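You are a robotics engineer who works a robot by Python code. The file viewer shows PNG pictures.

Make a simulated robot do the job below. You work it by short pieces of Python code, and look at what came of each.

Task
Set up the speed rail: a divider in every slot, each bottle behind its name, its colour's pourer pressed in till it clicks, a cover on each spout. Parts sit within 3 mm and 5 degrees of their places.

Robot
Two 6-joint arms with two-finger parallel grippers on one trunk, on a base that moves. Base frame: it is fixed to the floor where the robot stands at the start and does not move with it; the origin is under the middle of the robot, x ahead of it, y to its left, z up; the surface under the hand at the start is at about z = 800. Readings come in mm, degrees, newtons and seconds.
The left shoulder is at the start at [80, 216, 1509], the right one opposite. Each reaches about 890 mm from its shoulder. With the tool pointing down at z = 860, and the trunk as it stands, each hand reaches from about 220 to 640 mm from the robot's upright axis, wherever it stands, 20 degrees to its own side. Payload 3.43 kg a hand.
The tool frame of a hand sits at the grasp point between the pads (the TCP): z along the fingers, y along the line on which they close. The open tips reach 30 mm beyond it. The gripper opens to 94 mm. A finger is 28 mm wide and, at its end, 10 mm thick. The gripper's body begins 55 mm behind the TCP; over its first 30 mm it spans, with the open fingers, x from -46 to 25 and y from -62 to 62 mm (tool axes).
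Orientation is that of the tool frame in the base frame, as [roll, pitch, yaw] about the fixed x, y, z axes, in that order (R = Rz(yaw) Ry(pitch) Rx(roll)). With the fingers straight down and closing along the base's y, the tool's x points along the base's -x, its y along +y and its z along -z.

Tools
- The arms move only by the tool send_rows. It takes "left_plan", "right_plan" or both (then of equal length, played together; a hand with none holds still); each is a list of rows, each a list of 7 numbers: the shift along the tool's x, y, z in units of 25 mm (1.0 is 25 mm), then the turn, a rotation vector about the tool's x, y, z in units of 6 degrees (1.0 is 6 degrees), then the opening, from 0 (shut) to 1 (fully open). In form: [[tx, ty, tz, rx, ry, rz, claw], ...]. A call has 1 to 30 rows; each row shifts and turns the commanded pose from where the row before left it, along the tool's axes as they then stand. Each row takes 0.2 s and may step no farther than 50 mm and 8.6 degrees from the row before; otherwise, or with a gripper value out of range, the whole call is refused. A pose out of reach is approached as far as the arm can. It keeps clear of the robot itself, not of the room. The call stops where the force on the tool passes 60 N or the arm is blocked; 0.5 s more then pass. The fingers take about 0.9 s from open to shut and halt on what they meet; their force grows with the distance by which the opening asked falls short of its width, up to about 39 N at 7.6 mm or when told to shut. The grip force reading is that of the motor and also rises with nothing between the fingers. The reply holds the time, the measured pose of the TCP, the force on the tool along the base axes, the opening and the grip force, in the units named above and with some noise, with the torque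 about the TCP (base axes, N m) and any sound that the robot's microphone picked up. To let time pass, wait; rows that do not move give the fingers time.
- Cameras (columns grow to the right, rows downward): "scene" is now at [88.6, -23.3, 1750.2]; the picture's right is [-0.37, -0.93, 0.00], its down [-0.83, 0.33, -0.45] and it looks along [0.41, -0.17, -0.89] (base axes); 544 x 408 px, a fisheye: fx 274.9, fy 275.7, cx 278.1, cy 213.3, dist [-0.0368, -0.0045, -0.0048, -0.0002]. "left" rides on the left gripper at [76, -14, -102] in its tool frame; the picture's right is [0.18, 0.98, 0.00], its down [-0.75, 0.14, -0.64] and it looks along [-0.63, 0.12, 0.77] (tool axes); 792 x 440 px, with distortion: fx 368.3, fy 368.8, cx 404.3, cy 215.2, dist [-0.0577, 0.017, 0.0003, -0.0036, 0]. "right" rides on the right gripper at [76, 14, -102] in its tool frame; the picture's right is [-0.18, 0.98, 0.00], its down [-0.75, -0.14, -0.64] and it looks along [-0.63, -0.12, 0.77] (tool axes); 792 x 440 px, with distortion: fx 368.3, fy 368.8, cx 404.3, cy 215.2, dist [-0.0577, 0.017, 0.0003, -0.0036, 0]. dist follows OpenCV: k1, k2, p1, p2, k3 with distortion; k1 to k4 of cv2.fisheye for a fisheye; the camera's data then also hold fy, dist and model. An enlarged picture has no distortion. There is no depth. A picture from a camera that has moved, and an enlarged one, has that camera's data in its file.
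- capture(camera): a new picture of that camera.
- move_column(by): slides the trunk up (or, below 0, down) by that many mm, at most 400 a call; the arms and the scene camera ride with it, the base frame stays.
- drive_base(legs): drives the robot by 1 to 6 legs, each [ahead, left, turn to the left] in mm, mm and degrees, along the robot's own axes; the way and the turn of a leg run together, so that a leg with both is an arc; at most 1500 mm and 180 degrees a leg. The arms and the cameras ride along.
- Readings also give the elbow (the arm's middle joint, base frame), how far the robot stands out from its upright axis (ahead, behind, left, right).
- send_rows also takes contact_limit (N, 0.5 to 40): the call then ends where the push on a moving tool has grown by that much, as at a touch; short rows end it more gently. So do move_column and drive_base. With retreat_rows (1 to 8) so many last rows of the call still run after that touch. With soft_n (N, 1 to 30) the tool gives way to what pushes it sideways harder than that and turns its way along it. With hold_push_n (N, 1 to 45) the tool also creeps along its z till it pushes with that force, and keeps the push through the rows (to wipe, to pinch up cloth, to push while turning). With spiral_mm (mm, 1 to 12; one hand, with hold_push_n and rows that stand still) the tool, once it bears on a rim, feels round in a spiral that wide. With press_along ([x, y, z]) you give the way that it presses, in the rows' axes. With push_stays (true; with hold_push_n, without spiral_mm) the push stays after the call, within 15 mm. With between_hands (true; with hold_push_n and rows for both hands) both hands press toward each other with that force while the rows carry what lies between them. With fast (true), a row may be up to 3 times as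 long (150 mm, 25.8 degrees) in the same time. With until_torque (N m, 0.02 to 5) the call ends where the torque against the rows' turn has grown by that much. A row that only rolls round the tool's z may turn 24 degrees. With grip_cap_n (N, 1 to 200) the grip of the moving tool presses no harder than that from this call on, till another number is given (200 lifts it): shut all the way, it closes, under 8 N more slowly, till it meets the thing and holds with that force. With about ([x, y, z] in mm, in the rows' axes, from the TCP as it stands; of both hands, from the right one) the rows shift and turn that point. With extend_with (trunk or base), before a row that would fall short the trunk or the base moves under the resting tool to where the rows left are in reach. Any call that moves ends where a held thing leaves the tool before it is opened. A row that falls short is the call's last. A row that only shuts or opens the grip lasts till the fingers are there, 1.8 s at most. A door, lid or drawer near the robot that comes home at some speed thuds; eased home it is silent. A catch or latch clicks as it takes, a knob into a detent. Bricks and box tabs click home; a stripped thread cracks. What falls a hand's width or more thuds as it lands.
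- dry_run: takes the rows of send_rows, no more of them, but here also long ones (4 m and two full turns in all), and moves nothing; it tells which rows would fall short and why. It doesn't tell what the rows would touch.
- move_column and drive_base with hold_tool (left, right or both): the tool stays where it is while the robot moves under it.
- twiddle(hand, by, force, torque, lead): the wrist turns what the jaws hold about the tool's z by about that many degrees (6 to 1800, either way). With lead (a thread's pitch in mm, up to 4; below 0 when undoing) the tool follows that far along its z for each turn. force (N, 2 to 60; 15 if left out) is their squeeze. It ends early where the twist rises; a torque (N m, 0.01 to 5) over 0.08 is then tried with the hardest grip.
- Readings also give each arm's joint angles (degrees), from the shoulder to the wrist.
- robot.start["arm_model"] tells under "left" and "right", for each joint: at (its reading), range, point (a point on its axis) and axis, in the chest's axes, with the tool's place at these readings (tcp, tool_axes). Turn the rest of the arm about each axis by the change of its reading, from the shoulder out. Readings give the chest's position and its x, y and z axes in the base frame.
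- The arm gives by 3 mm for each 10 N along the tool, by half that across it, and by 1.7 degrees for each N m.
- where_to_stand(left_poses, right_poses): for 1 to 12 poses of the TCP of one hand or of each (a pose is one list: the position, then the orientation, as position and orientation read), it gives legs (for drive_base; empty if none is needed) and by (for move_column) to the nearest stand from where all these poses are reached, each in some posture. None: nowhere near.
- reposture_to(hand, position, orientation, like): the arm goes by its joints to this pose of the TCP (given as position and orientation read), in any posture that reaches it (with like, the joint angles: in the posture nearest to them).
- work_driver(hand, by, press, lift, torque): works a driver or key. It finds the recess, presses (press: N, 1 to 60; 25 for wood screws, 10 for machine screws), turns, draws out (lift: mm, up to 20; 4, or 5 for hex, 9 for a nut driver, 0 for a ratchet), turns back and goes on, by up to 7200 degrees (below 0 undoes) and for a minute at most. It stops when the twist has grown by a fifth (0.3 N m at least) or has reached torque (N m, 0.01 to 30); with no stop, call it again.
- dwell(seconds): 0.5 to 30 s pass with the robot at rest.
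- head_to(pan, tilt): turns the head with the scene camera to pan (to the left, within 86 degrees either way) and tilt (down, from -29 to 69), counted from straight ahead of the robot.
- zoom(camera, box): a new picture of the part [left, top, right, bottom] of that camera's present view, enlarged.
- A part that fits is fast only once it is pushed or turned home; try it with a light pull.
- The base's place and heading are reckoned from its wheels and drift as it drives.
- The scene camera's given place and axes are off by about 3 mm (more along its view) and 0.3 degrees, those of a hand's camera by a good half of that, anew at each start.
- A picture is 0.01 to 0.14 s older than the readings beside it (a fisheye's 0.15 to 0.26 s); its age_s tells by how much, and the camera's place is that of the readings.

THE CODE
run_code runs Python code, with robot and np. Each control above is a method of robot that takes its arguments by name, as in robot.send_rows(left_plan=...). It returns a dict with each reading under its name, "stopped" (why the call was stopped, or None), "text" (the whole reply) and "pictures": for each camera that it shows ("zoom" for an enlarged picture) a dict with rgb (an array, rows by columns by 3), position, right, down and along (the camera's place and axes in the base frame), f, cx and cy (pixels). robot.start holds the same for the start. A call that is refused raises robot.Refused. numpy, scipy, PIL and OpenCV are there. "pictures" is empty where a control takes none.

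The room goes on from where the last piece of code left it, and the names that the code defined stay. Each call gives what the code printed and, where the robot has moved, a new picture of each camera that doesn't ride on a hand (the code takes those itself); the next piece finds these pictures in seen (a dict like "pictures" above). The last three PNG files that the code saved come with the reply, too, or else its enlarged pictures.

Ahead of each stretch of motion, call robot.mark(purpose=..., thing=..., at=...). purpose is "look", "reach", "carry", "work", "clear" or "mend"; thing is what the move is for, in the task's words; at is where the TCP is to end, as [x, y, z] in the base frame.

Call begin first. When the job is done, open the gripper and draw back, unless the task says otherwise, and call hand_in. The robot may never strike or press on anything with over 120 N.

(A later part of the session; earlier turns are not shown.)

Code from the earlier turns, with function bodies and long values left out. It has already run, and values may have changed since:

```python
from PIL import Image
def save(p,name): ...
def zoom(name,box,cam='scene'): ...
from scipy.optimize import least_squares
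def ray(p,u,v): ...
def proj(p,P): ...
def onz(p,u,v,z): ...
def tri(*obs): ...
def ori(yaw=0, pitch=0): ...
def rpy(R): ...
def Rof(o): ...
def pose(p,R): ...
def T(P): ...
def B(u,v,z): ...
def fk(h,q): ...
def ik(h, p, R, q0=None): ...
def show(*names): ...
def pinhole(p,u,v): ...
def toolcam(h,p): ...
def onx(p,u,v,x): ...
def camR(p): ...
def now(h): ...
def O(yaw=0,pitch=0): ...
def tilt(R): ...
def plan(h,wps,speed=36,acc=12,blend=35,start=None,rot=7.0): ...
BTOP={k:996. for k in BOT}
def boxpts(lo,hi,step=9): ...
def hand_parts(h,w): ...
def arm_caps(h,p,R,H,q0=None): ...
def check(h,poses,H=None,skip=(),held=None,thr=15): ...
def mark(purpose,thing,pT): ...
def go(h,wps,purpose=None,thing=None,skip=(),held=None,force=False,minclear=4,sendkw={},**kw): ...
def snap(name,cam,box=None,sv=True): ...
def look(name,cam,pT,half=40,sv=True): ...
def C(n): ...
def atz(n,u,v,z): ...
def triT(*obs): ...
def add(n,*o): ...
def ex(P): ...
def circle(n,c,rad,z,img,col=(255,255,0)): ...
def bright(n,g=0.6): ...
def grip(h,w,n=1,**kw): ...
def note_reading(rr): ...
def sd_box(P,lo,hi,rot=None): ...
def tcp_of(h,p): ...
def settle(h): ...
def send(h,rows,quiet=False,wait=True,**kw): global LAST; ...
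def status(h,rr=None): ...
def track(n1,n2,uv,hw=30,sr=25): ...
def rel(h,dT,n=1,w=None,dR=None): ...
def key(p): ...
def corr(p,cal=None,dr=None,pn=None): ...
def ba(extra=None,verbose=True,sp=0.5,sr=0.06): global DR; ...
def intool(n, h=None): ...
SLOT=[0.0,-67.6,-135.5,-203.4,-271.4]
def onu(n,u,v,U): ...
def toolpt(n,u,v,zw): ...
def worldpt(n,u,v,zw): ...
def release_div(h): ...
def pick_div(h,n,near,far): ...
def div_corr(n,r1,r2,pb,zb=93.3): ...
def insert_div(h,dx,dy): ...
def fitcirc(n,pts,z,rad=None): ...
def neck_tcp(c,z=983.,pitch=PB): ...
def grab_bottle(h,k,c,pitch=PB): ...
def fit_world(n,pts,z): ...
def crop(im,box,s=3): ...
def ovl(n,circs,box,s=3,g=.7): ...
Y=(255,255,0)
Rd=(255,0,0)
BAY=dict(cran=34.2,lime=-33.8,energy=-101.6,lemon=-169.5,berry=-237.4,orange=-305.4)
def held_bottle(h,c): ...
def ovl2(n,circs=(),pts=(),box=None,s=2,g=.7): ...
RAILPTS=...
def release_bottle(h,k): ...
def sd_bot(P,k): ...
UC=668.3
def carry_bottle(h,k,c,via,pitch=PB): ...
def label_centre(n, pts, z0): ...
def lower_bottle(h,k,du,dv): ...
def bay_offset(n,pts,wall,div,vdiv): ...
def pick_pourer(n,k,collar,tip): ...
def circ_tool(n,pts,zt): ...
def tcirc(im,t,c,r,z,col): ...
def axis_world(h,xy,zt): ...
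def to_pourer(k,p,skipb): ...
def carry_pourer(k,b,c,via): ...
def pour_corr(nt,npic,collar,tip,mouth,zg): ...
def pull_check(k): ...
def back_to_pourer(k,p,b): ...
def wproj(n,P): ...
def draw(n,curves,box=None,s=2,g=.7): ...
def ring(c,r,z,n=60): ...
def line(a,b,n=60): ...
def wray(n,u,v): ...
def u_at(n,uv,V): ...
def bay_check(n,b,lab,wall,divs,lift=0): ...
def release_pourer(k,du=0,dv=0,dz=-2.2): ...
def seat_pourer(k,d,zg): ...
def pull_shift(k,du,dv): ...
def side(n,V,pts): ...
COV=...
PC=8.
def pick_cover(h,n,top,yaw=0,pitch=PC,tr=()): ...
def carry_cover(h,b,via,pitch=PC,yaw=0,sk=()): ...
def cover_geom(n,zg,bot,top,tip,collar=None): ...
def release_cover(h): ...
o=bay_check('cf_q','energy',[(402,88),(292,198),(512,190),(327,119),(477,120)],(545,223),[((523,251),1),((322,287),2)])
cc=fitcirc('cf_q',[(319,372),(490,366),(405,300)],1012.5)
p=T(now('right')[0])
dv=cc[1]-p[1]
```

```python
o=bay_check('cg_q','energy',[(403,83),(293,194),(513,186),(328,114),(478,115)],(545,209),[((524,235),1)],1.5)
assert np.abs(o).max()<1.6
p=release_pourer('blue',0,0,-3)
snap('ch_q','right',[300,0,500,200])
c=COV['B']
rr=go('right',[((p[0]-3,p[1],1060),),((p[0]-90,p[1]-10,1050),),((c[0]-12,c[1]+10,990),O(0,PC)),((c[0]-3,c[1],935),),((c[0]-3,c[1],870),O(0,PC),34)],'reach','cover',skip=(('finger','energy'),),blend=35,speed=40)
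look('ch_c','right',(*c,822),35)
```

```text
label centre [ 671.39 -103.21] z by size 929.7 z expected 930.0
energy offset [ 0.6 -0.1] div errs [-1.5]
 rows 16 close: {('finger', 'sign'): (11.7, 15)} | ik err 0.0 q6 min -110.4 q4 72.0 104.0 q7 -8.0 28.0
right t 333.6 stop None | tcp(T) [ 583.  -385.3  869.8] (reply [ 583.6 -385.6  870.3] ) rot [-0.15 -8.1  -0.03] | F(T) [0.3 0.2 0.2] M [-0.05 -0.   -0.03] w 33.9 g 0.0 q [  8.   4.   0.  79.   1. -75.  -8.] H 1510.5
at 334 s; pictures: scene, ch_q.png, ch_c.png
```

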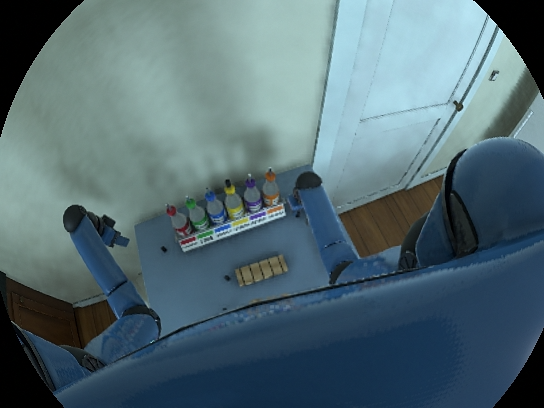

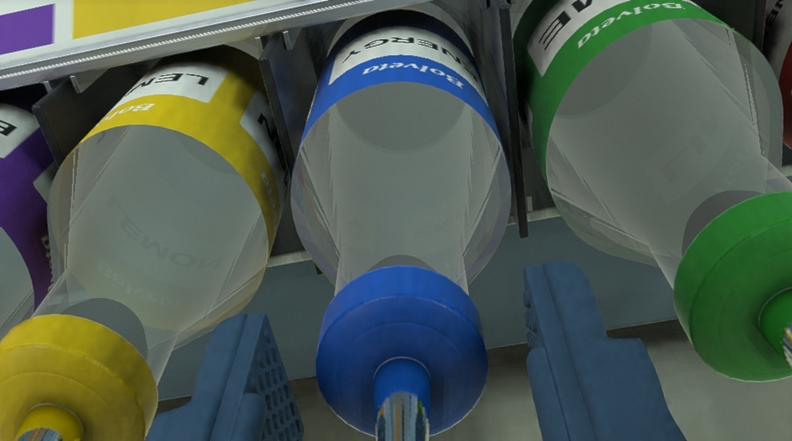

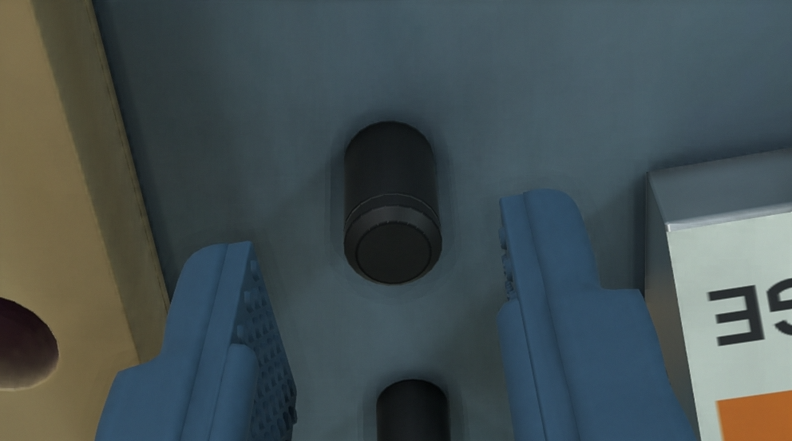

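```python
o=bay_check('ch_q','energy',[(401,82),(290,193),(511,185),(326,113),(476,114)],(545,210),[((523,237),1)])
def arc_centre(n,pts,z=928.5,r=29.4,v0=0):
    P=np.array([worldpt(n,*q,z)[:2] for q in pts]); s=least_squares(lambda c:np.linalg.norm(P-c,axis=1)-r,[UC,v0]); return s.x,s.fun.round(1)
print('lemon',arc_centre('ch_q',[(130,125),(80,143),(185,136),(235,170),(264,215)],v0=-169),'lime',arc_centre('ch_q',[(680,18),(600,52),(560,105),(547,160),(735,33)],v0=-34),worldpt('ch_q',545,210,871.2),worldpt('ch_q',290,253,871.2))
c,zg=pick_cover('right','ch_c',(393,252))
rr=carry_cover('right','berry',[(c[0]-4,c[1],930),(575,-345,1040),(630,-250,1110)])
snap('ci_q','right',[340,85,460,205]); print(zg)
```

```text
label centre [ 671.6  -101.83] z by size 928.4 z expected 928.5
energy offset [ 0.5 -0.1] div errs [-0.1]
lemon (array([ 669.13, -168.41]), array([ 0.1,  0.2, -0.3, -0.1,  0.3])) lime (array([670.2 , -33.59]), array([ 0.2,  0.2, -0.1, -0.3, -0.4])) [704.92 -57.56 871.2 ] [ 703.95 -147.74  871.2 ]
cover [ 589.01 -384.86  827.2 ]
 rows 4 close: {('finger', 'sign'): (13.6, 0), ('finger', 'prack'): (13.0, 2)} | ik err 0.0 q6 min -73.2 q4 70.0 77.0 q7 -8.0 -8.0
right t 334.8 stop None | tcp(T) [ 586.9 -382.8  837. ] (reply [ 585.7 -383.6  837.5] ) rot [-0.07 -8.07 -0.03] | F(T) [0.  0.7 0.3] M [ 0.01 -0.   -0.02] w 30.5 g 0.0 q [  8.   6.   0.  70.   1. -68.  -8.] H 1510.5
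right t 335.5 stop None | tcp(T) [ 585.9 -382.8  838.1] (reply [ 585.7 -383.6  837.6] ) rot [ 0.08 -7.5  -0.05] | F(T) [-0.  -0.2 -0.1] M [ 0.   -0.03 -0.01] w 14.6 g 39.5 q [  8.   6.   0.  70.   1. -69.  -8.] H 1510.5
 rows 13 close: {} | ik err 0.0 q6 min -114.3 q4 73.0 110.0 q7 -8.0 11.0
right t 338.5 stop None | tcp(T) [ 663.1 -238.  1107.3] (reply [ 663.8 -239.5 1107.4] ) rot [ 0.15 -8.27 -0.16] | F(T) [-0.3 -0.1  0.1] M [-0.03  0.02  0.01] w 14.6 g 39.5 q [ -12.   21.    0.   99.   -2. -112.   11.] H 1510.5
838.3047050895268
at 338 s; pictures: scene, ci_q.png
```

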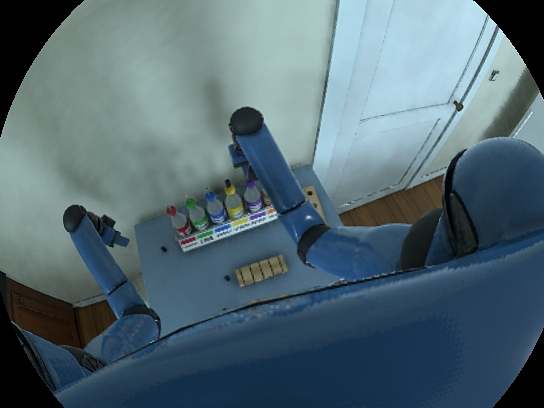

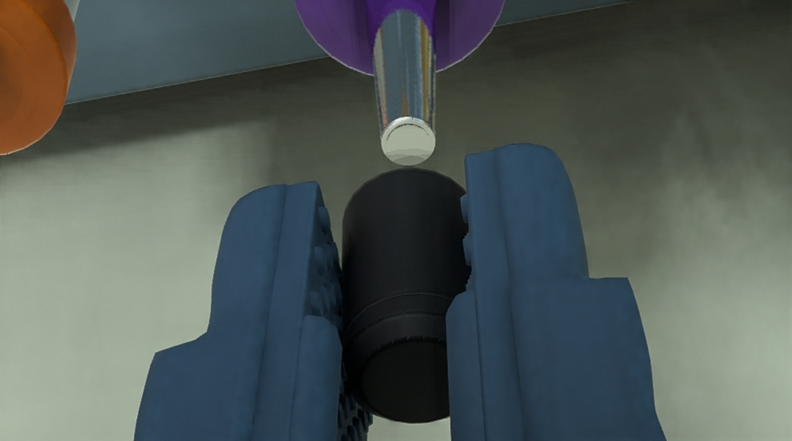

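```python
def seat_cover(h,cb,t,gap,zg):
    d=t-cb-[0.15,0]; assert np.abs(d).max()<4; p=T(now(h)[0]); mark('carry','cover',(p[0]+d[0],p[1]+d[1],zg+230))
    rr=send(h,rel(h,(d[0],d[1],-(gap-10)))+rel(h,(0,0,-40),4),contact_limit=6)
    z=(T(now(h)[0])[2]+T(rr[h+'_position'])[2]+(.9 if h=='right' else -.4))/2; print('shift',d,'depth',round(1053.2-(801.2+z-zg),1)); assert rr['stopped'] and z-zg<232.5; return rr
cb,ct,t,gap=cover_geom('ci_q',zg,[(410,168),(368,182),(450,179),(347,206)],(411,381),(408,142))
rr=seat_cover('right',cb,t,gap,zg)
p=release_cover('right'); BTOP['berry']=1059
snap('cj_q','right',[300,0,500,200],sv=True)
c=COV['A']
rr=go('right',[((p[0]-4,p[1],1092),),((p[0]-65,p[1]-12,1085),),((625,-392,1030),O(0,PC)),((c[0]-3,c[1]-2,950),),((c[0]-3,c[1],870),O(0,PC),32)],'reach','cover',skip=(('finger','berry'),),blend=30,speed=40)
look('cj_c','right',(*c,822),35)
```

```text
cover bottom [ 667.16 -237.86] top [ 667.14 -238.66] tip [ 667.42 -237.68] gap 17.5
right t 341.0 stop stopped in row 5 (right hand): the force on the tool changed by as much as was asked; the commanded pose now lies on the row's line, as far along as the tool got | tcp(T) [ 663.7 -238.3 1069.7] (reply [ 664.7 -238.3 1069.9] ) rot [ 0.13 -8.37  0.06] | F(T) [0.  0.2 1.3] M [0.03 0.01 0.02] w 14.6 g 39.0 q [ -12.   19.    0.   95.   -2. -106.   11.] H 1510.5
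    ["stopped in row 5 (right hand): the force on the tool changed by as much as was asked; the commanded pose now lies on the row's line, as far along as the tool got"]
shift [0.11 0.18] depth 20.1
 rows 13 close: {('body', 'orange'): (8.8, 12)} | ik err 0.0 q6 min -111.4 q4 64.0 109.0 q7 -8.0 11.0
right t 345.1 stop None | tcp(T) [ 647.1 -390.3  870.4] (reply [ 645.1 -391.1  868. ] ) rot [-0.01 -8.38  0.18] | F(T) [-0.3 -0.4 -0.4] M [-0.01  0.01  0.  ] w 31.6 g 0.1 q [  8.  15.   0.  64.   1. -71.  -8.] H 1510.5
at 345 s; pictures: scene, cj_q.png, cj_c.png
```

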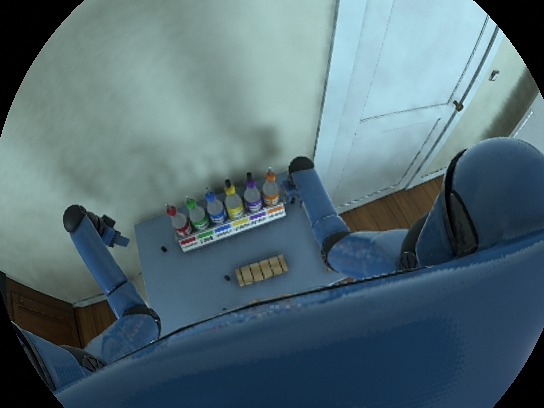

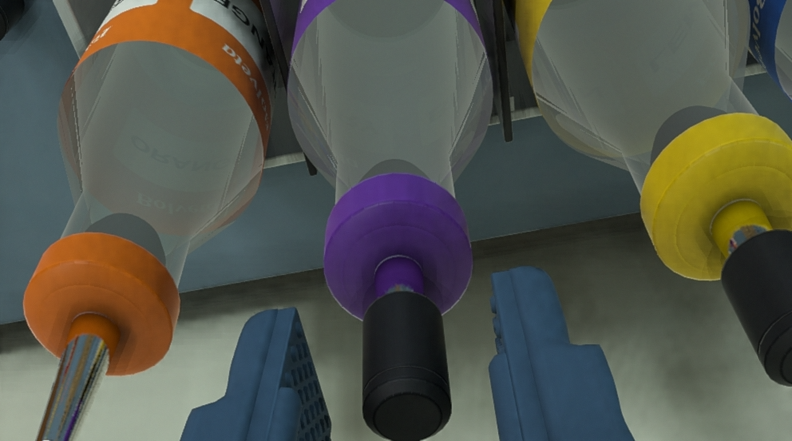

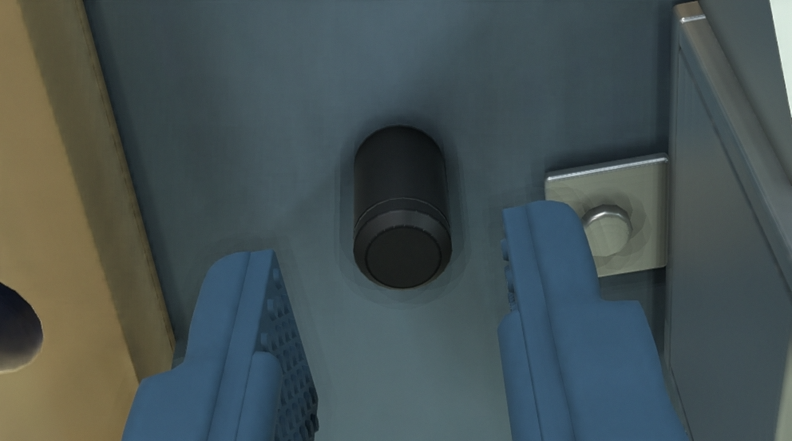

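```python
c,zg=pick_cover('right','cj_c',(403,256))
rr=carry_cover('right','orange',[(c[0]-4,c[1]-2,950),(635,-385,1075),(650,-335,1110)])
snap('ck_q','right',[340,85,460,205]); print(zg)
```

```text
cover [ 652.67 -390.04  827.2 ]
 rows 4 close: {('body', 'orange'): (8.2, 3)} | ik err 0.0 q6 min -69.4 q4 53.0 62.0 q7 -8.0 -8.0
right t 346.5 stop None | tcp(T) [ 648.9 -390.   836.4] (reply [ 649.3 -391.9  835.2] ) rot [ 0.1  -7.59 -0.42] | F(T) [-0.1 -0.9  0.3] M [-0.01  0.01  0.02] w 30.6 g 0.0 q [  8.  19.   0.  52.   1. -64.  -8.] H 1510.5
right t 347.1 stop None | tcp(T) [ 647.9 -391.5  837.2] (reply [ 649.4 -390.9  835.8] ) rot [-0.01 -7.54 -0.41] | F(T) [-0.4  0.6  0.3] M [-0.01 -0.01 -0.02] w 14.5 g 38.7 q [  8.  19.   0.  52.   1. -64.  -8.] H 1510.5
 rows 12 close: {('body', 'orange'): (9.9, 0)} | ik err 0.0 q6 min -113.8 q4 57.0 104.0 q7 -7.0 3.0
right t 349.9 stop None | tcp(T) [ 665.2 -304.7 1108.6] (reply [ 664.3 -303.6 1106.9] ) rot [ 0.07 -8.19  0.  ] | F(T) [-0.1 -0.2 -0.5] M [-0.01 -0.03 -0.01] w 14.5 g 39.0 q [  -4.   20.    0.  100.   -0. -112.    4.] H 1510.5
836.940062028112
at 350 s; pictures: scene, ck_q.png
```

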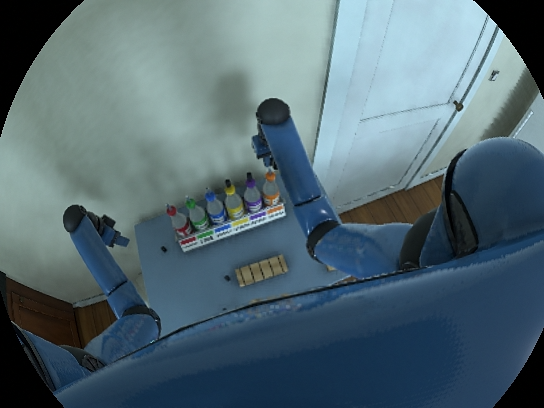

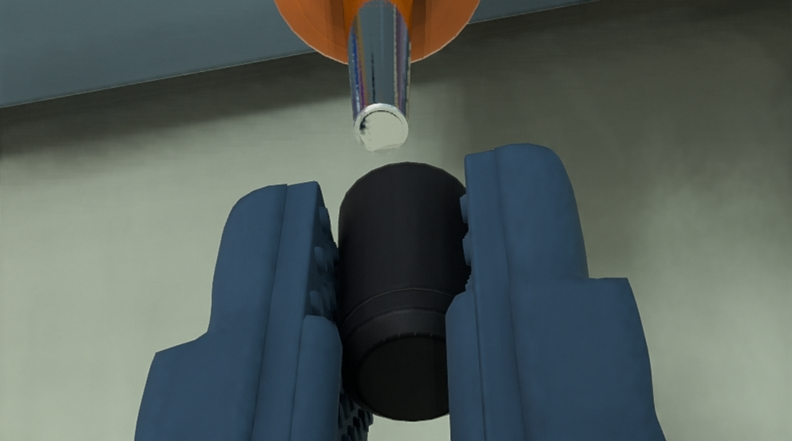

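```python
cb,ct,t,gap=cover_geom('ck_q',zg,[(407,162),(364,177),(448,173),(343,201)],(410,378),(381,128))
rr=seat_cover('right',cb,t,gap,zg)
p=release_cover('right'); BTOP['orange']=1059
snap('cl_q','right',[300,0,500,200],sv=True)
rr=go('right',[((p[0]-4,p[1],1092),),((p[0]-55,p[1]-15,1088),),((540,-440,1040),O(0,PC),60)],'clear','cover',skip=(('finger','orange'),),blend=30,speed=40)
c=COV['C']
rr=go('left',[((c[0]-3,c[1]+8,935),O(0,PC),34),((c[0]-3,c[1],870),O(0,PC),34)],'reach','cover',blend=30,speed=40)
look('cl_c','left',(*c,822),35)
```

```text
cover bottom [ 667.43 -304.67] top [ 667.49 -305.24] tip [ 667.02 -307.49] gap 19.3
right t 352.5 stop stopped in row 5 (right hand): the force on the tool changed by as much as was asked; the commanded pose now lies on the row's line, as far along as the tool got | tcp(T) [ 663.8 -306.4 1067.4] (reply [ 665.5 -308.4 1066.5] ) rot [ 0.05 -8.17  0.01] | F(T) [-0.1  0.6  1.3] M [-0.04 -0.01  0.01] w 14.5 g 39.3 q [  -3.   18.    0.   96.   -0. -106.    3.] H 1510.4
    ["stopped in row 5 (right hand): the force on the tool changed by as much as was asked; the commanded pose now lies on the row's line, as far along as the tool got"]
shift [-0.56 -2.82] depth 21.6
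 rows 9 close: {} | ik err 0.0 q6 min -111.9 q4 98.0 114.0 q7 -17.0 3.0
right t 356.1 stop None | tcp(T) [ 541.2 -441.5 1040.6] (reply [ 540.6 -441.3 1040.5] ) rot [ 0.01 -7.8   0.23] | F(T) [-0.7  0.2 -0.3] M [0.02 0.01 0.  ] w 63.1 g 0.0 q [  18.    1.    0.  114.    3. -107.  -18.] H 1510.5
 rows 12 close: {} | ik err 0.0 q6 min -105.5 q4 66.0 94.0 q7 -65.0 -7.0
left t 359.4 stop None | tcp(T) [639.7 146.3 869.9] (reply [640.7 146.3 871.9] ) rot [ 0.1  -8.12  0.13] | F(T) [ 0.  -0.3  1. ] M [-0.01  0.    0.02] w 34.5 g 0.1 q [  6.  14.   0.  66.   1. -72.  -7.] H 1510.5
at 359 s; pictures: scene, cl_q.png, cl_c.png
```

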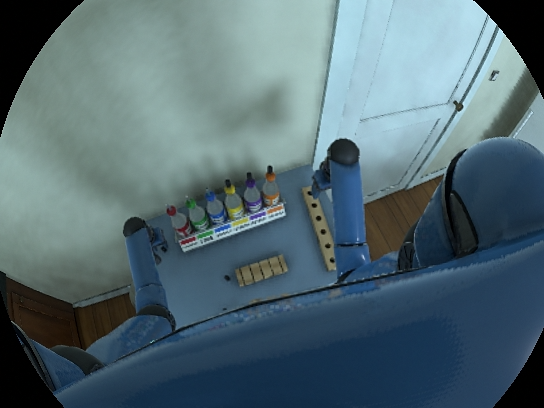

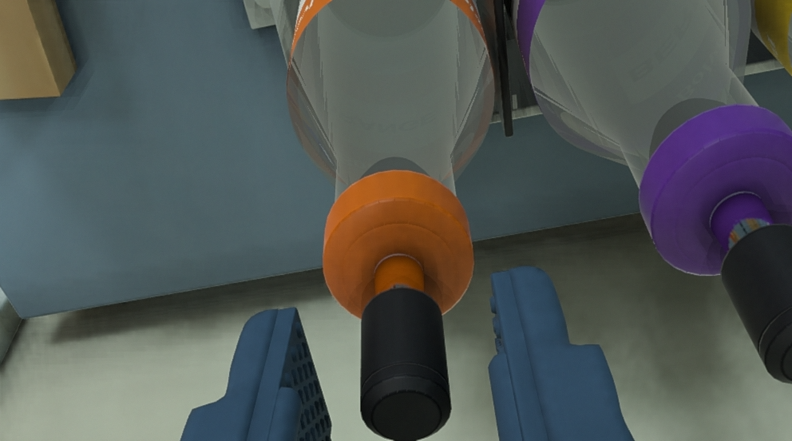

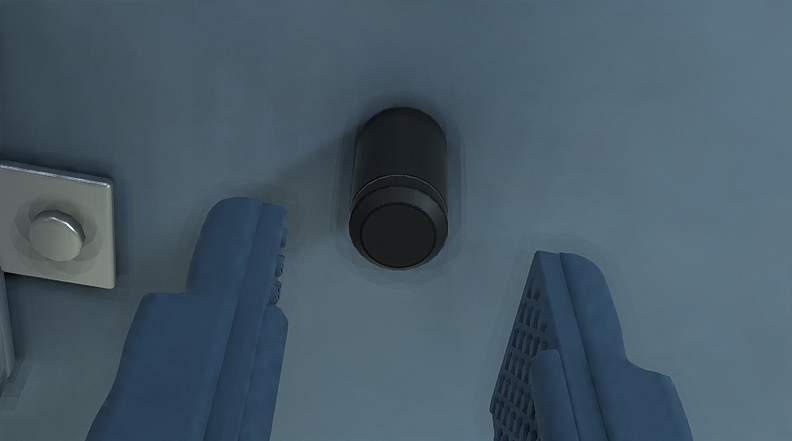

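```python
c,zg=pick_cover('left','cl_c',(398,234))
rr=carry_cover('left','cran',[(c[0]-4,c[1],950),(640,125,1080),(652,65,1110)])
snap('cm_q','left',[348,85,468,205]); print(zg)
```

```text
cover [640.08 145.4  827.2 ]
 rows 4 close: {} | ik err 0.0 q6 min -70.2 q4 57.0 64.0 q7 -7.0 -7.0
left t 360.5 stop None | tcp(T) [638.2 144.2 839.4] (reply [640.1 143.  841.4] ) rot [ 0.14 -8.08  0.05] | F(T) [-0.3  0.2 -0.5] M [-0.01  0.   -0.01] w 30.7 g 0.0 q [  6.  16.   0.  58.   1. -65.  -6.] H 1510.5
left t 361.3 stop None | tcp(T) [639.1 143.9 838. ] (reply [638.4 143.4 840.5] ) rot [ 0.01 -8.13  0.12] | F(T) [-0.4  0.4  1.2] M [ 0.01 -0.01  0.03] w 14.8 g 38.9 q [  6.  16.   0.  58.   1. -65.  -6.] H 1510.5
 rows 12 close: {} | ik err 0.0 q6 min -113.2 q4 61.0 104.0 q7 -7.0 7.0
left t 364.1 stop None | tcp(T) [ 664.    33.2 1108.8] (reply [ 664.7   33.2 1110.4] ) rot [-0.08 -7.79 -0.28] | F(T) [-0.5 -0.4  0.3] M [0.02 0.01 0.06] w 14.8 g 39.4 q [  -8.   21.    0.  100.   -1. -113.    7.] H 1510.5
839.0363715158281
at 364 s; pictures: scene, cm_q.png
```

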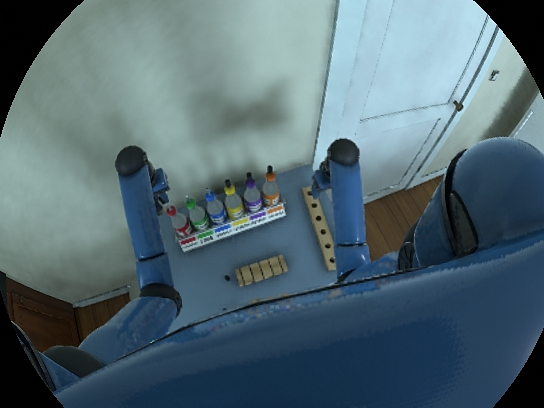

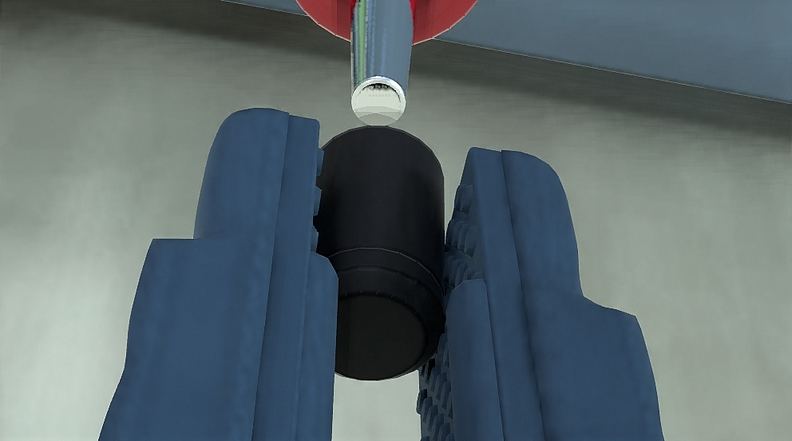

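```python
cb,ct,t,gap=cover_geom('cm_q',zg,[(377,126),(335,138),(420,140),(440,166)],(375,337),(378,101))
rr=seat_cover('left',cb,t,gap,zg)
p=release_cover('left'); BTOP['cran']=1059
snap('cn_q','left',[308,0,508,200],sv=True)
c=COV['E']
rr=go('left',[((p[0]-4,p[1],1092),),((p[0]-60,p[1]-10,1085),),((c[0]+5,c[1]+8,940),O(0,PC)),((c[0]-3,c[1],870),O(0,PC),32)],'reach','cover',skip=(('finger','cran'),),blend=30,speed=40)
look('cn_c','left',(*c,822),35)
```

```text
cover bottom [666.93  32.86] top [667.07  33.52] tip [667.21  32.64] gap 18.4
left t 366.6 stop stopped in row 5 (left hand): the force on the tool changed by as much as was asked; the commanded pose now lies on the row's line, as far along as the tool got | tcp(T) [ 666.3   32.9 1069.8] (reply [ 666.9   33.  1071.5] ) rot [-0.07 -7.9  -0.14] | F(T) [-1.1  0.2  2.6] M [ 0.01 -0.01  0.  ] w 14.8 g 38.9 q [  -8.   19.    0.   96.   -1. -107.    8.] H 1508.3
    ["stopped in row 5 (left hand): the force on the tool changed by as much as was asked; the commanded pose now lies on the row's line, as far along as the tool got"]
shift [ 0.13 -0.22] depth 20.6
 rows 13 close: {} | ik err 0.0 q6 min -111.8 q4 94.0 112.0 q7 7.0 34.0
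left t 370.6 stop None | tcp(T) [448.1 -56.2 869.5] (reply [448.9 -57.2 869.5] ) rot [-0.17 -8.02 -0.02] | F(T) [-1.  -0.   0.7] M [ 0.01 -0.   -0.02] w 31.6 g 0.0 q [-33. -11.   0.  94.  -4. -77.  34.] H 1509.2
at 371 s; pictures: scene, cn_q.png, cn_c.png
```

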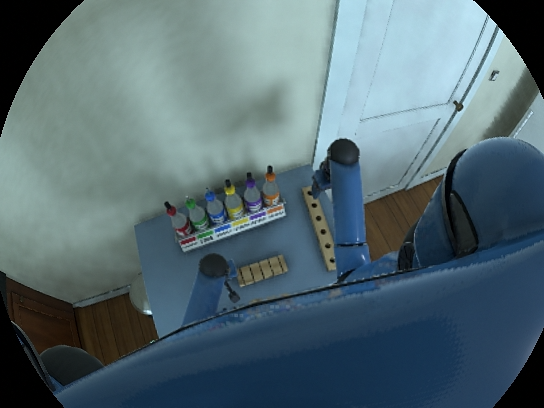

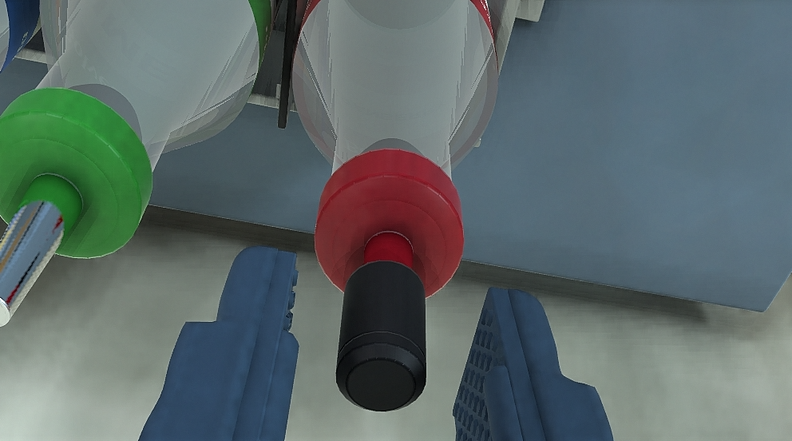

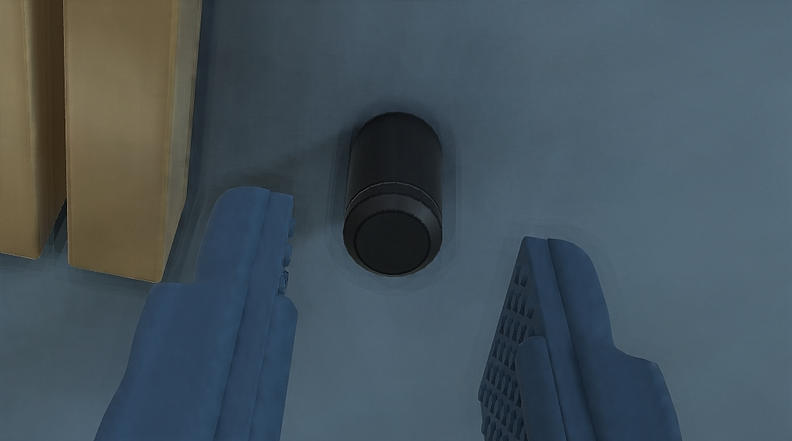

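```python
cF=COV['F']
for pit in (8,5,2):
    rows,poses=plan('left',[((cF[0]+20,cF[1],930),O(0,pit)),((cF[0]-3,cF[1],870),O(0,pit)),((cF[0]-3,cF[1],838),),((cF[0]-3,cF[1],900),),((450,-50,960),)],blend=3)
    print(pit,robot.dry_run(left_plan=rows)['text'])
c,zg=pick_cover('left','cn_c',(392,243),tr=(('finger','divs'),))
rr=carry_cover('left','lime',[(c[0],c[1],920),(560,-45,1050),(630,-36,1110)],sk=(('finger','divs'),))
snap('co_q','left',[348,85,468,205]); print(zg)
```

```text
8 every row is in reach
5 every row is in reach
2 every row is in reach
cover [452.18 -57.2  827.2 ]
 rows 4 close: {} | ik err 0.0 q6 min -75.4 q4 87.0 93.0 q7 34.0 35.0
left t 372.2 stop None | tcp(T) [448.9 -56.2 837.1] (reply [447.9 -57.3 837.3] ) rot [ 0.1  -7.96  0.02] | F(T) [-0.3  0.6  0.6] M [0.01 0.04 0.  ] w 30.7 g 0.1 q [-33.  -9.   0.  87.  -5. -71.  34.] H 1509.2
left t 373.0 stop None | tcp(T) [449.1 -56.3 836.9] (reply [448.1 -57.4 837. ] ) rot [ 0.11 -7.95  0.02] | F(T) [0.2 0.3 0.2] M [-0.02 -0.02  0.  ] w 14.4 g 38.9 q [-33.  -9.   0.  87.  -5. -71.  34.] H 1509.2
 rows 13 close: {} | ik err 0.0 q6 min -113.7 q4 89.0 110.0 q7 15.0 34.0
left t 376.1 stop None | tcp(T) [ 664.1  -34.8 1109.1] (reply [ 664.5  -36.2 1110.1] ) rot [ 0.28 -7.89 -0.11] | F(T) [-0.  -0.6 -0.3] M [ 0.   -0.04 -0.01] w 14.4 g 39.5 q [ -17.   23.    0.   97.   -3. -112.   15.] H 1509.2
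836.7609536056381
at 376 s; pictures: scene, co_q.png
```

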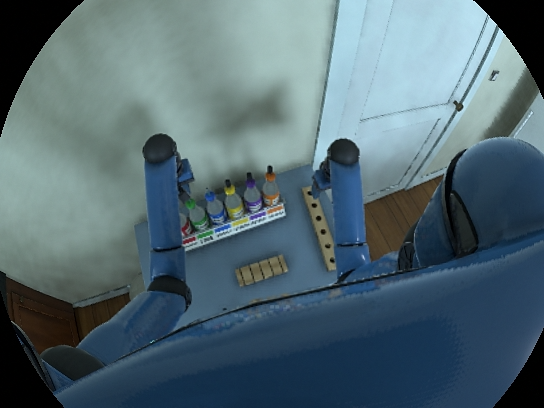

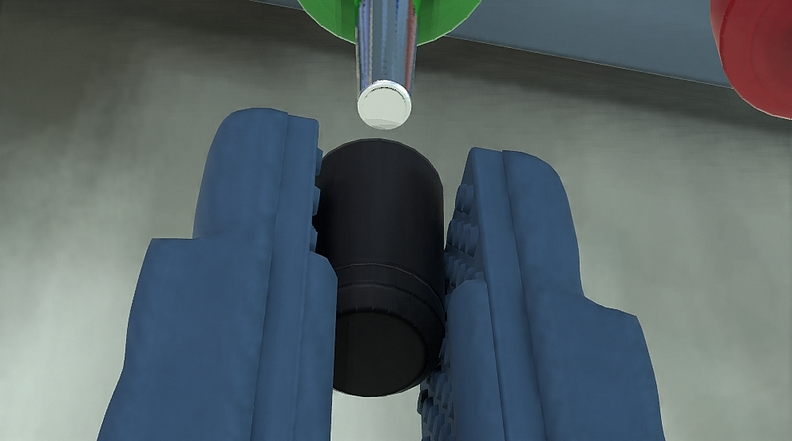

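```python
cb,ct,t,gap=cover_geom('co_q',zg,[(377,139),(334,151),(420,153),(440,180)],(375,353),(384,105))
rr=seat_cover('left',cb,t,gap,zg)
p=release_cover('left'); BTOP['lime']=1059
snap('cp_q','left',[308,0,508,200],sv=True)
c=COV['F']; wps=[((p[0]-4,p[1],1092),),((p[0]-60,p[1],1085),),((c[0]+25,c[1]-2,935),O(0,PC)),((c[0]-3,c[1],895),),((c[0]-3,c[1],870),O(0,PC),34)]
rows,poses=plan('left',wps,blend=30,speed=40); t=robot.dry_run(left_plan=rows)['text']; assert 'every row' in t,t
rr=go('left',wps,'reach','cover',skip=(('finger','lime'),),blend=30,speed=40)
look('cp_c','left',(*c,822),35)
```

```text
cover bottom [667.29 -34.9 ] top [667.36 -34.29] tip [667.82 -34.15] gap 20.6
left t 378.6 stop stopped in row 5 (left hand): the force on the tool changed by as much as was asked; the commanded pose now lies on the row's line, as far along as the tool got | tcp(T) [ 663.8  -35.  1067.5] (reply [ 664.7  -34.7 1069.8] ) rot [ 0.32 -8.   -0.03] | F(T) [0.3 0.6 2. ] M [-0.01  0.01 -0.03] w 14.4 g 39.4 q [ -17.   21.    0.   92.   -3. -105.   16.] H 1507.9
    ["stopped in row 5 (left hand): the force on the tool changed by as much as was asked; the commanded pose now lies on the row's line, as far along as the tool got"]
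shift [0.38 0.75] depth 20.3
 rows 14 close: {} | ik err 0.0 q6 min -111.5 q4 94.0 119.0 q7 16.0 42.0
left t 382.6 stop None | tcp(T) [344.7 -11.9 868.1] (reply [344.8 -12.9 869.4] ) rot [-0.06 -8.1   0.01] | F(T) [-0.4 -1.  -0.1] M [-0.03  0.01 -0.02] w 33.9 g 0.0 q [-40. -27.   0. 106.  -5. -73.  42.] H 1509.0
at 383 s; pictures: scene, cp_q.png, cp_c.png
```

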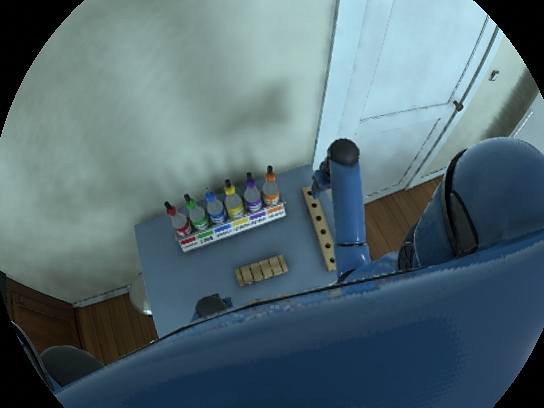

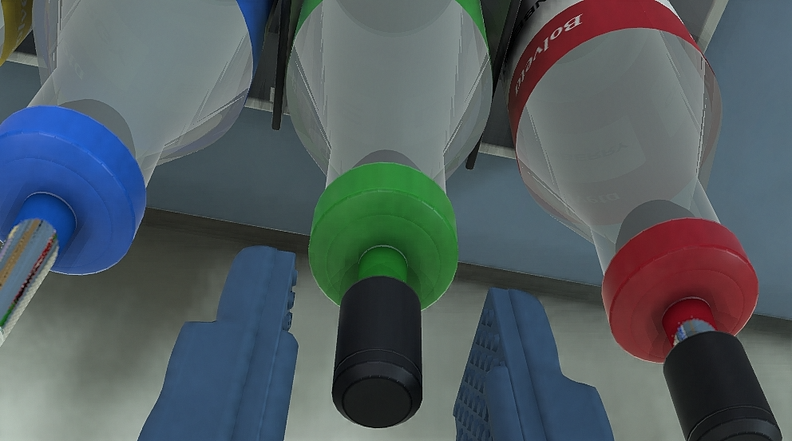

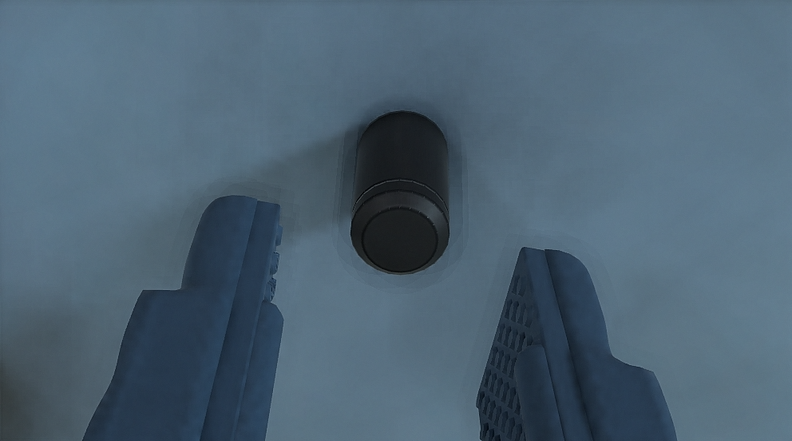

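```python
c,zg=pick_cover('left','cp_c',(399,239))
rr=carry_cover('left','energy',[(c[0],c[1],905),(540,-85,1045),(630,-101,1110)])
snap('cq_q','left',[348,85,468,205]); print(zg)
```

```text
cover [344.97 -11.14 827.2 ]
 rows 3 close: {} | ik err 0.0 q6 min -70.8 q4 100.0 104.0 q7 42.0 43.0
left t 383.8 stop None | tcp(T) [342.1 -10.6 837.3] (reply [342.1 -12.4 838.9] ) rot [-0.03 -8.11  0.06] | F(T) [0.3 0.4 0.6] M [ 0.02 -0.01 -0.02] w 29.6 g 0.0 q [-40. -26.   0. 100.  -6. -68.  42.] H 1509.0
left t 384.6 stop None | tcp(T) [340.8 -11.1 838.3] (reply [342.6 -11.5 838.8] ) rot [-0.13 -8.05  0.08] | F(T) [ 0.1  0.6 -0.2] M [ 0.02 -0.01  0.  ] w 14.8 g 39.4 q [-41. -26.   0. 100.  -6. -68.  42.] H 1509.0
 rows 16 close: {} | ik err 0.0 q6 min -112.3 q4 91.0 116.0 q7 22.0 42.0
left t 388.3 stop None | tcp(T) [ 666.1 -103.4 1107.8] (reply [ 667.2 -103.4 1107.5] ) rot [-0.06 -7.93  0.11] | F(T) [ 0.2  0.1 -0.1] M [-0.02 -0.04  0.  ] w 14.8 g 39.4 q [ -24.   26.    0.   90.   -3. -110.   22.] H 1509.0
838.3572306405396
at 388 s; pictures: scene, cq_q.png
```

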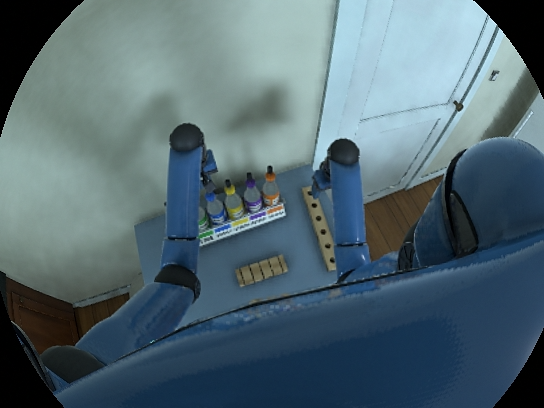

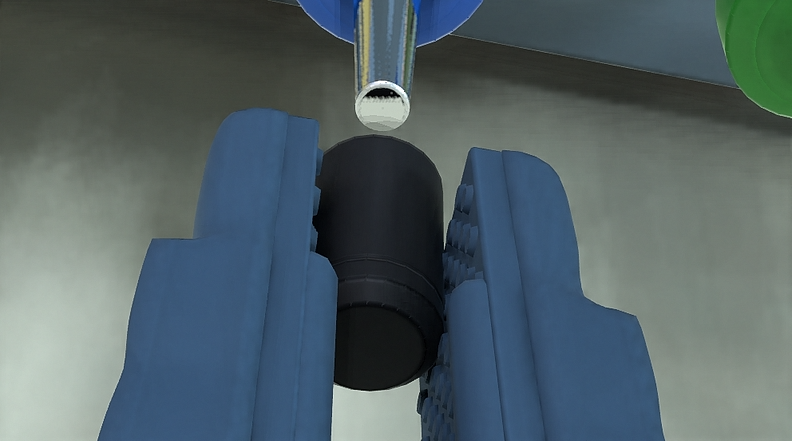

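```python
cb,ct,t,gap=cover_geom('cq_q',zg,[(376,135),(333,147),(419,149),(439,175)],(373,347),(382,106))
rr=seat_cover('left',cb,t,gap,zg)
p=release_cover('left'); BTOP['energy']=1059
snap('cr_q','left',[208,0,608,220],sv=True)
rr=go('left',[((p[0]-4,p[1],1092),),((p[0]-65,p[1]+5,1088),),((540,190,1045),O(0,PC),94)],'clear','cover',skip=(('finger','energy'),),blend=30,speed=40)
look('cr_a','scene',(668,-34,950),125); look('cr_b','scene',(668,-237,950),125)
```

```text
cover bottom [ 669.9  -103.77] top [ 670.07 -103.15] tip [ 668.87 -103.55] gap 17.1
left t 390.8 stop stopped in row 5 (left hand): the force on the tool changed by as much as was asked; the commanded pose now lies on the row's line, as far along as the tool got | tcp(T) [ 664.7 -102.8 1069.5] (reply [ 666.2 -104.5 1070. ] ) rot [-0.01 -8.05  0.1 ] | F(T) [-1.3 -0.3  2.4] M [ 0.02 -0.02  0.  ] w 14.8 g 39.1 q [ -24.   25.    0.   86.   -3. -104.   23.] H 1508.1
    ["stopped in row 5 (left hand): the force on the tool changed by as much as was asked; the commanded pose now lies on the row's line, as far along as the tool got"]
shift [-1.17  0.22] depth 20.8
 rows 13 close: {} | ik err 0.0 q6 min -111.9 q4 89.0 117.0 q7 -15.0 24.0
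left t 394.7 stop None | tcp(T) [ 541.3  191.9 1047.2] (reply [ 541.9  192.3 1046.7] ) rot [-0.09 -8.16 -0.29] | F(T) [0.  0.6 0.2] M [-0.   -0.01  0.  ] w 92.6 g 0.0 q [  16.    0.    0.  116.    2. -108.  -16.] H 1507.6
at 395 s; pictures: scene, cr_q.png, cr_a.png, cr_b.png
```

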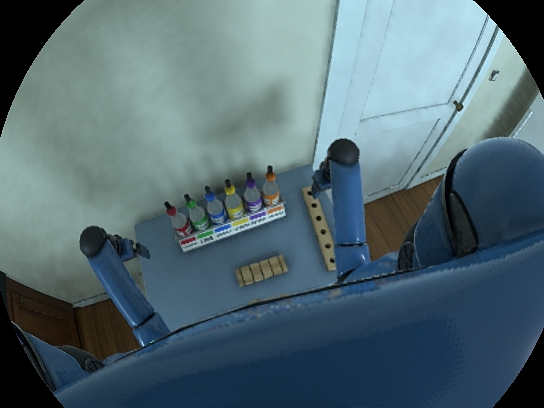

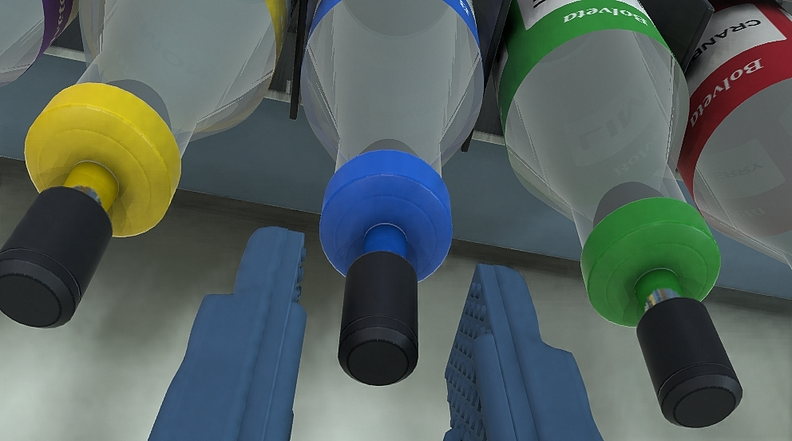

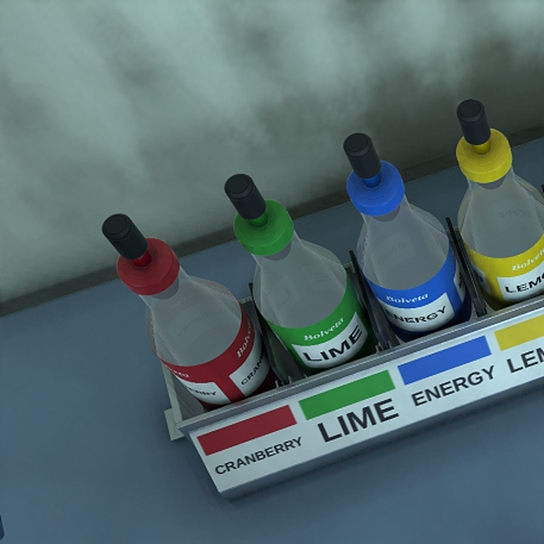

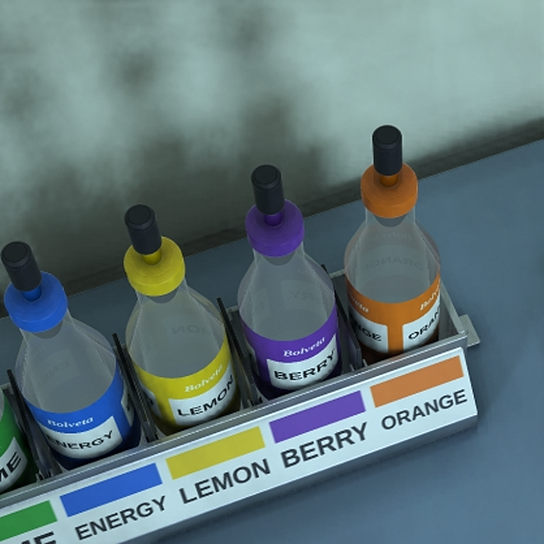

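```python
tiles=[]
for b in BAY:
    n='fin_'+b; look(n,'scene',(668,BAY[b],985),50,sv=False); c=(668.5,BAY[b])
    im=ovl2(n,[(c,15.65,1012.5,Y),(c,6,1058,(0,255,255)),(c,29.4,928.5,Rd)],RAILPTS,s=2,g=.7)
    q=proj(C(n),B(668,BAY[b],985))*2; x0=int(np.clip(q[0]-240,0,1088-480)); y0=int(np.clip(q[1]-300,0,1088-660)); tiles.append(im[y0:y0+660,x0:x0+480])
Image.fromarray(np.hstack(tiles[:3])).save('o1.png'); Image.fromarray(np.hstack(tiles[3:])).save('o2.png')
for n,b,lab,wall,div in (('cp_q','cran',[(625,27),(560,50),(520,105),(680,37),(712,75)],(495,148),((471,168),0)),('cr_q','lime',[(603,28),(548,48),(513,95),(655,38),(682,75)],(488,134),((465,151),1)),('cj_q','orange',[(140,41),(95,53),(190,54),(235,90),(258,135)],(283,156),((313,176),4))):
    c,e=arc_centre(n,lab,v0=BAY[b]); w=worldpt(n,*wall,871.2); d=worldpt(n,*div[0],894.5); print(b,round(c[0]-w[0]+33.85,1),round(c[1]-d[1]+SLOT[div[1]]-BAY[b],1),e)
print('racks',atz('bz_s',511,473,821),'start',atz('a_rack',468,219,821))
```

```text
cran -2.4 -2.6 [-0.4  0.5 -0.2  0.   0.1]
lime -1.1 -1.2 [-0.1  0.5 -0.5  0.1 -0.3]
orange -1.8 -1.5 [ 0.2 -0.2  0.1 -0.  -0.1]
racks [ 462.2  -266.87  821.  ] start [ 462.38 -267.62  821.  ]
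at 395 s; pictures: o1.png, o2.png
```

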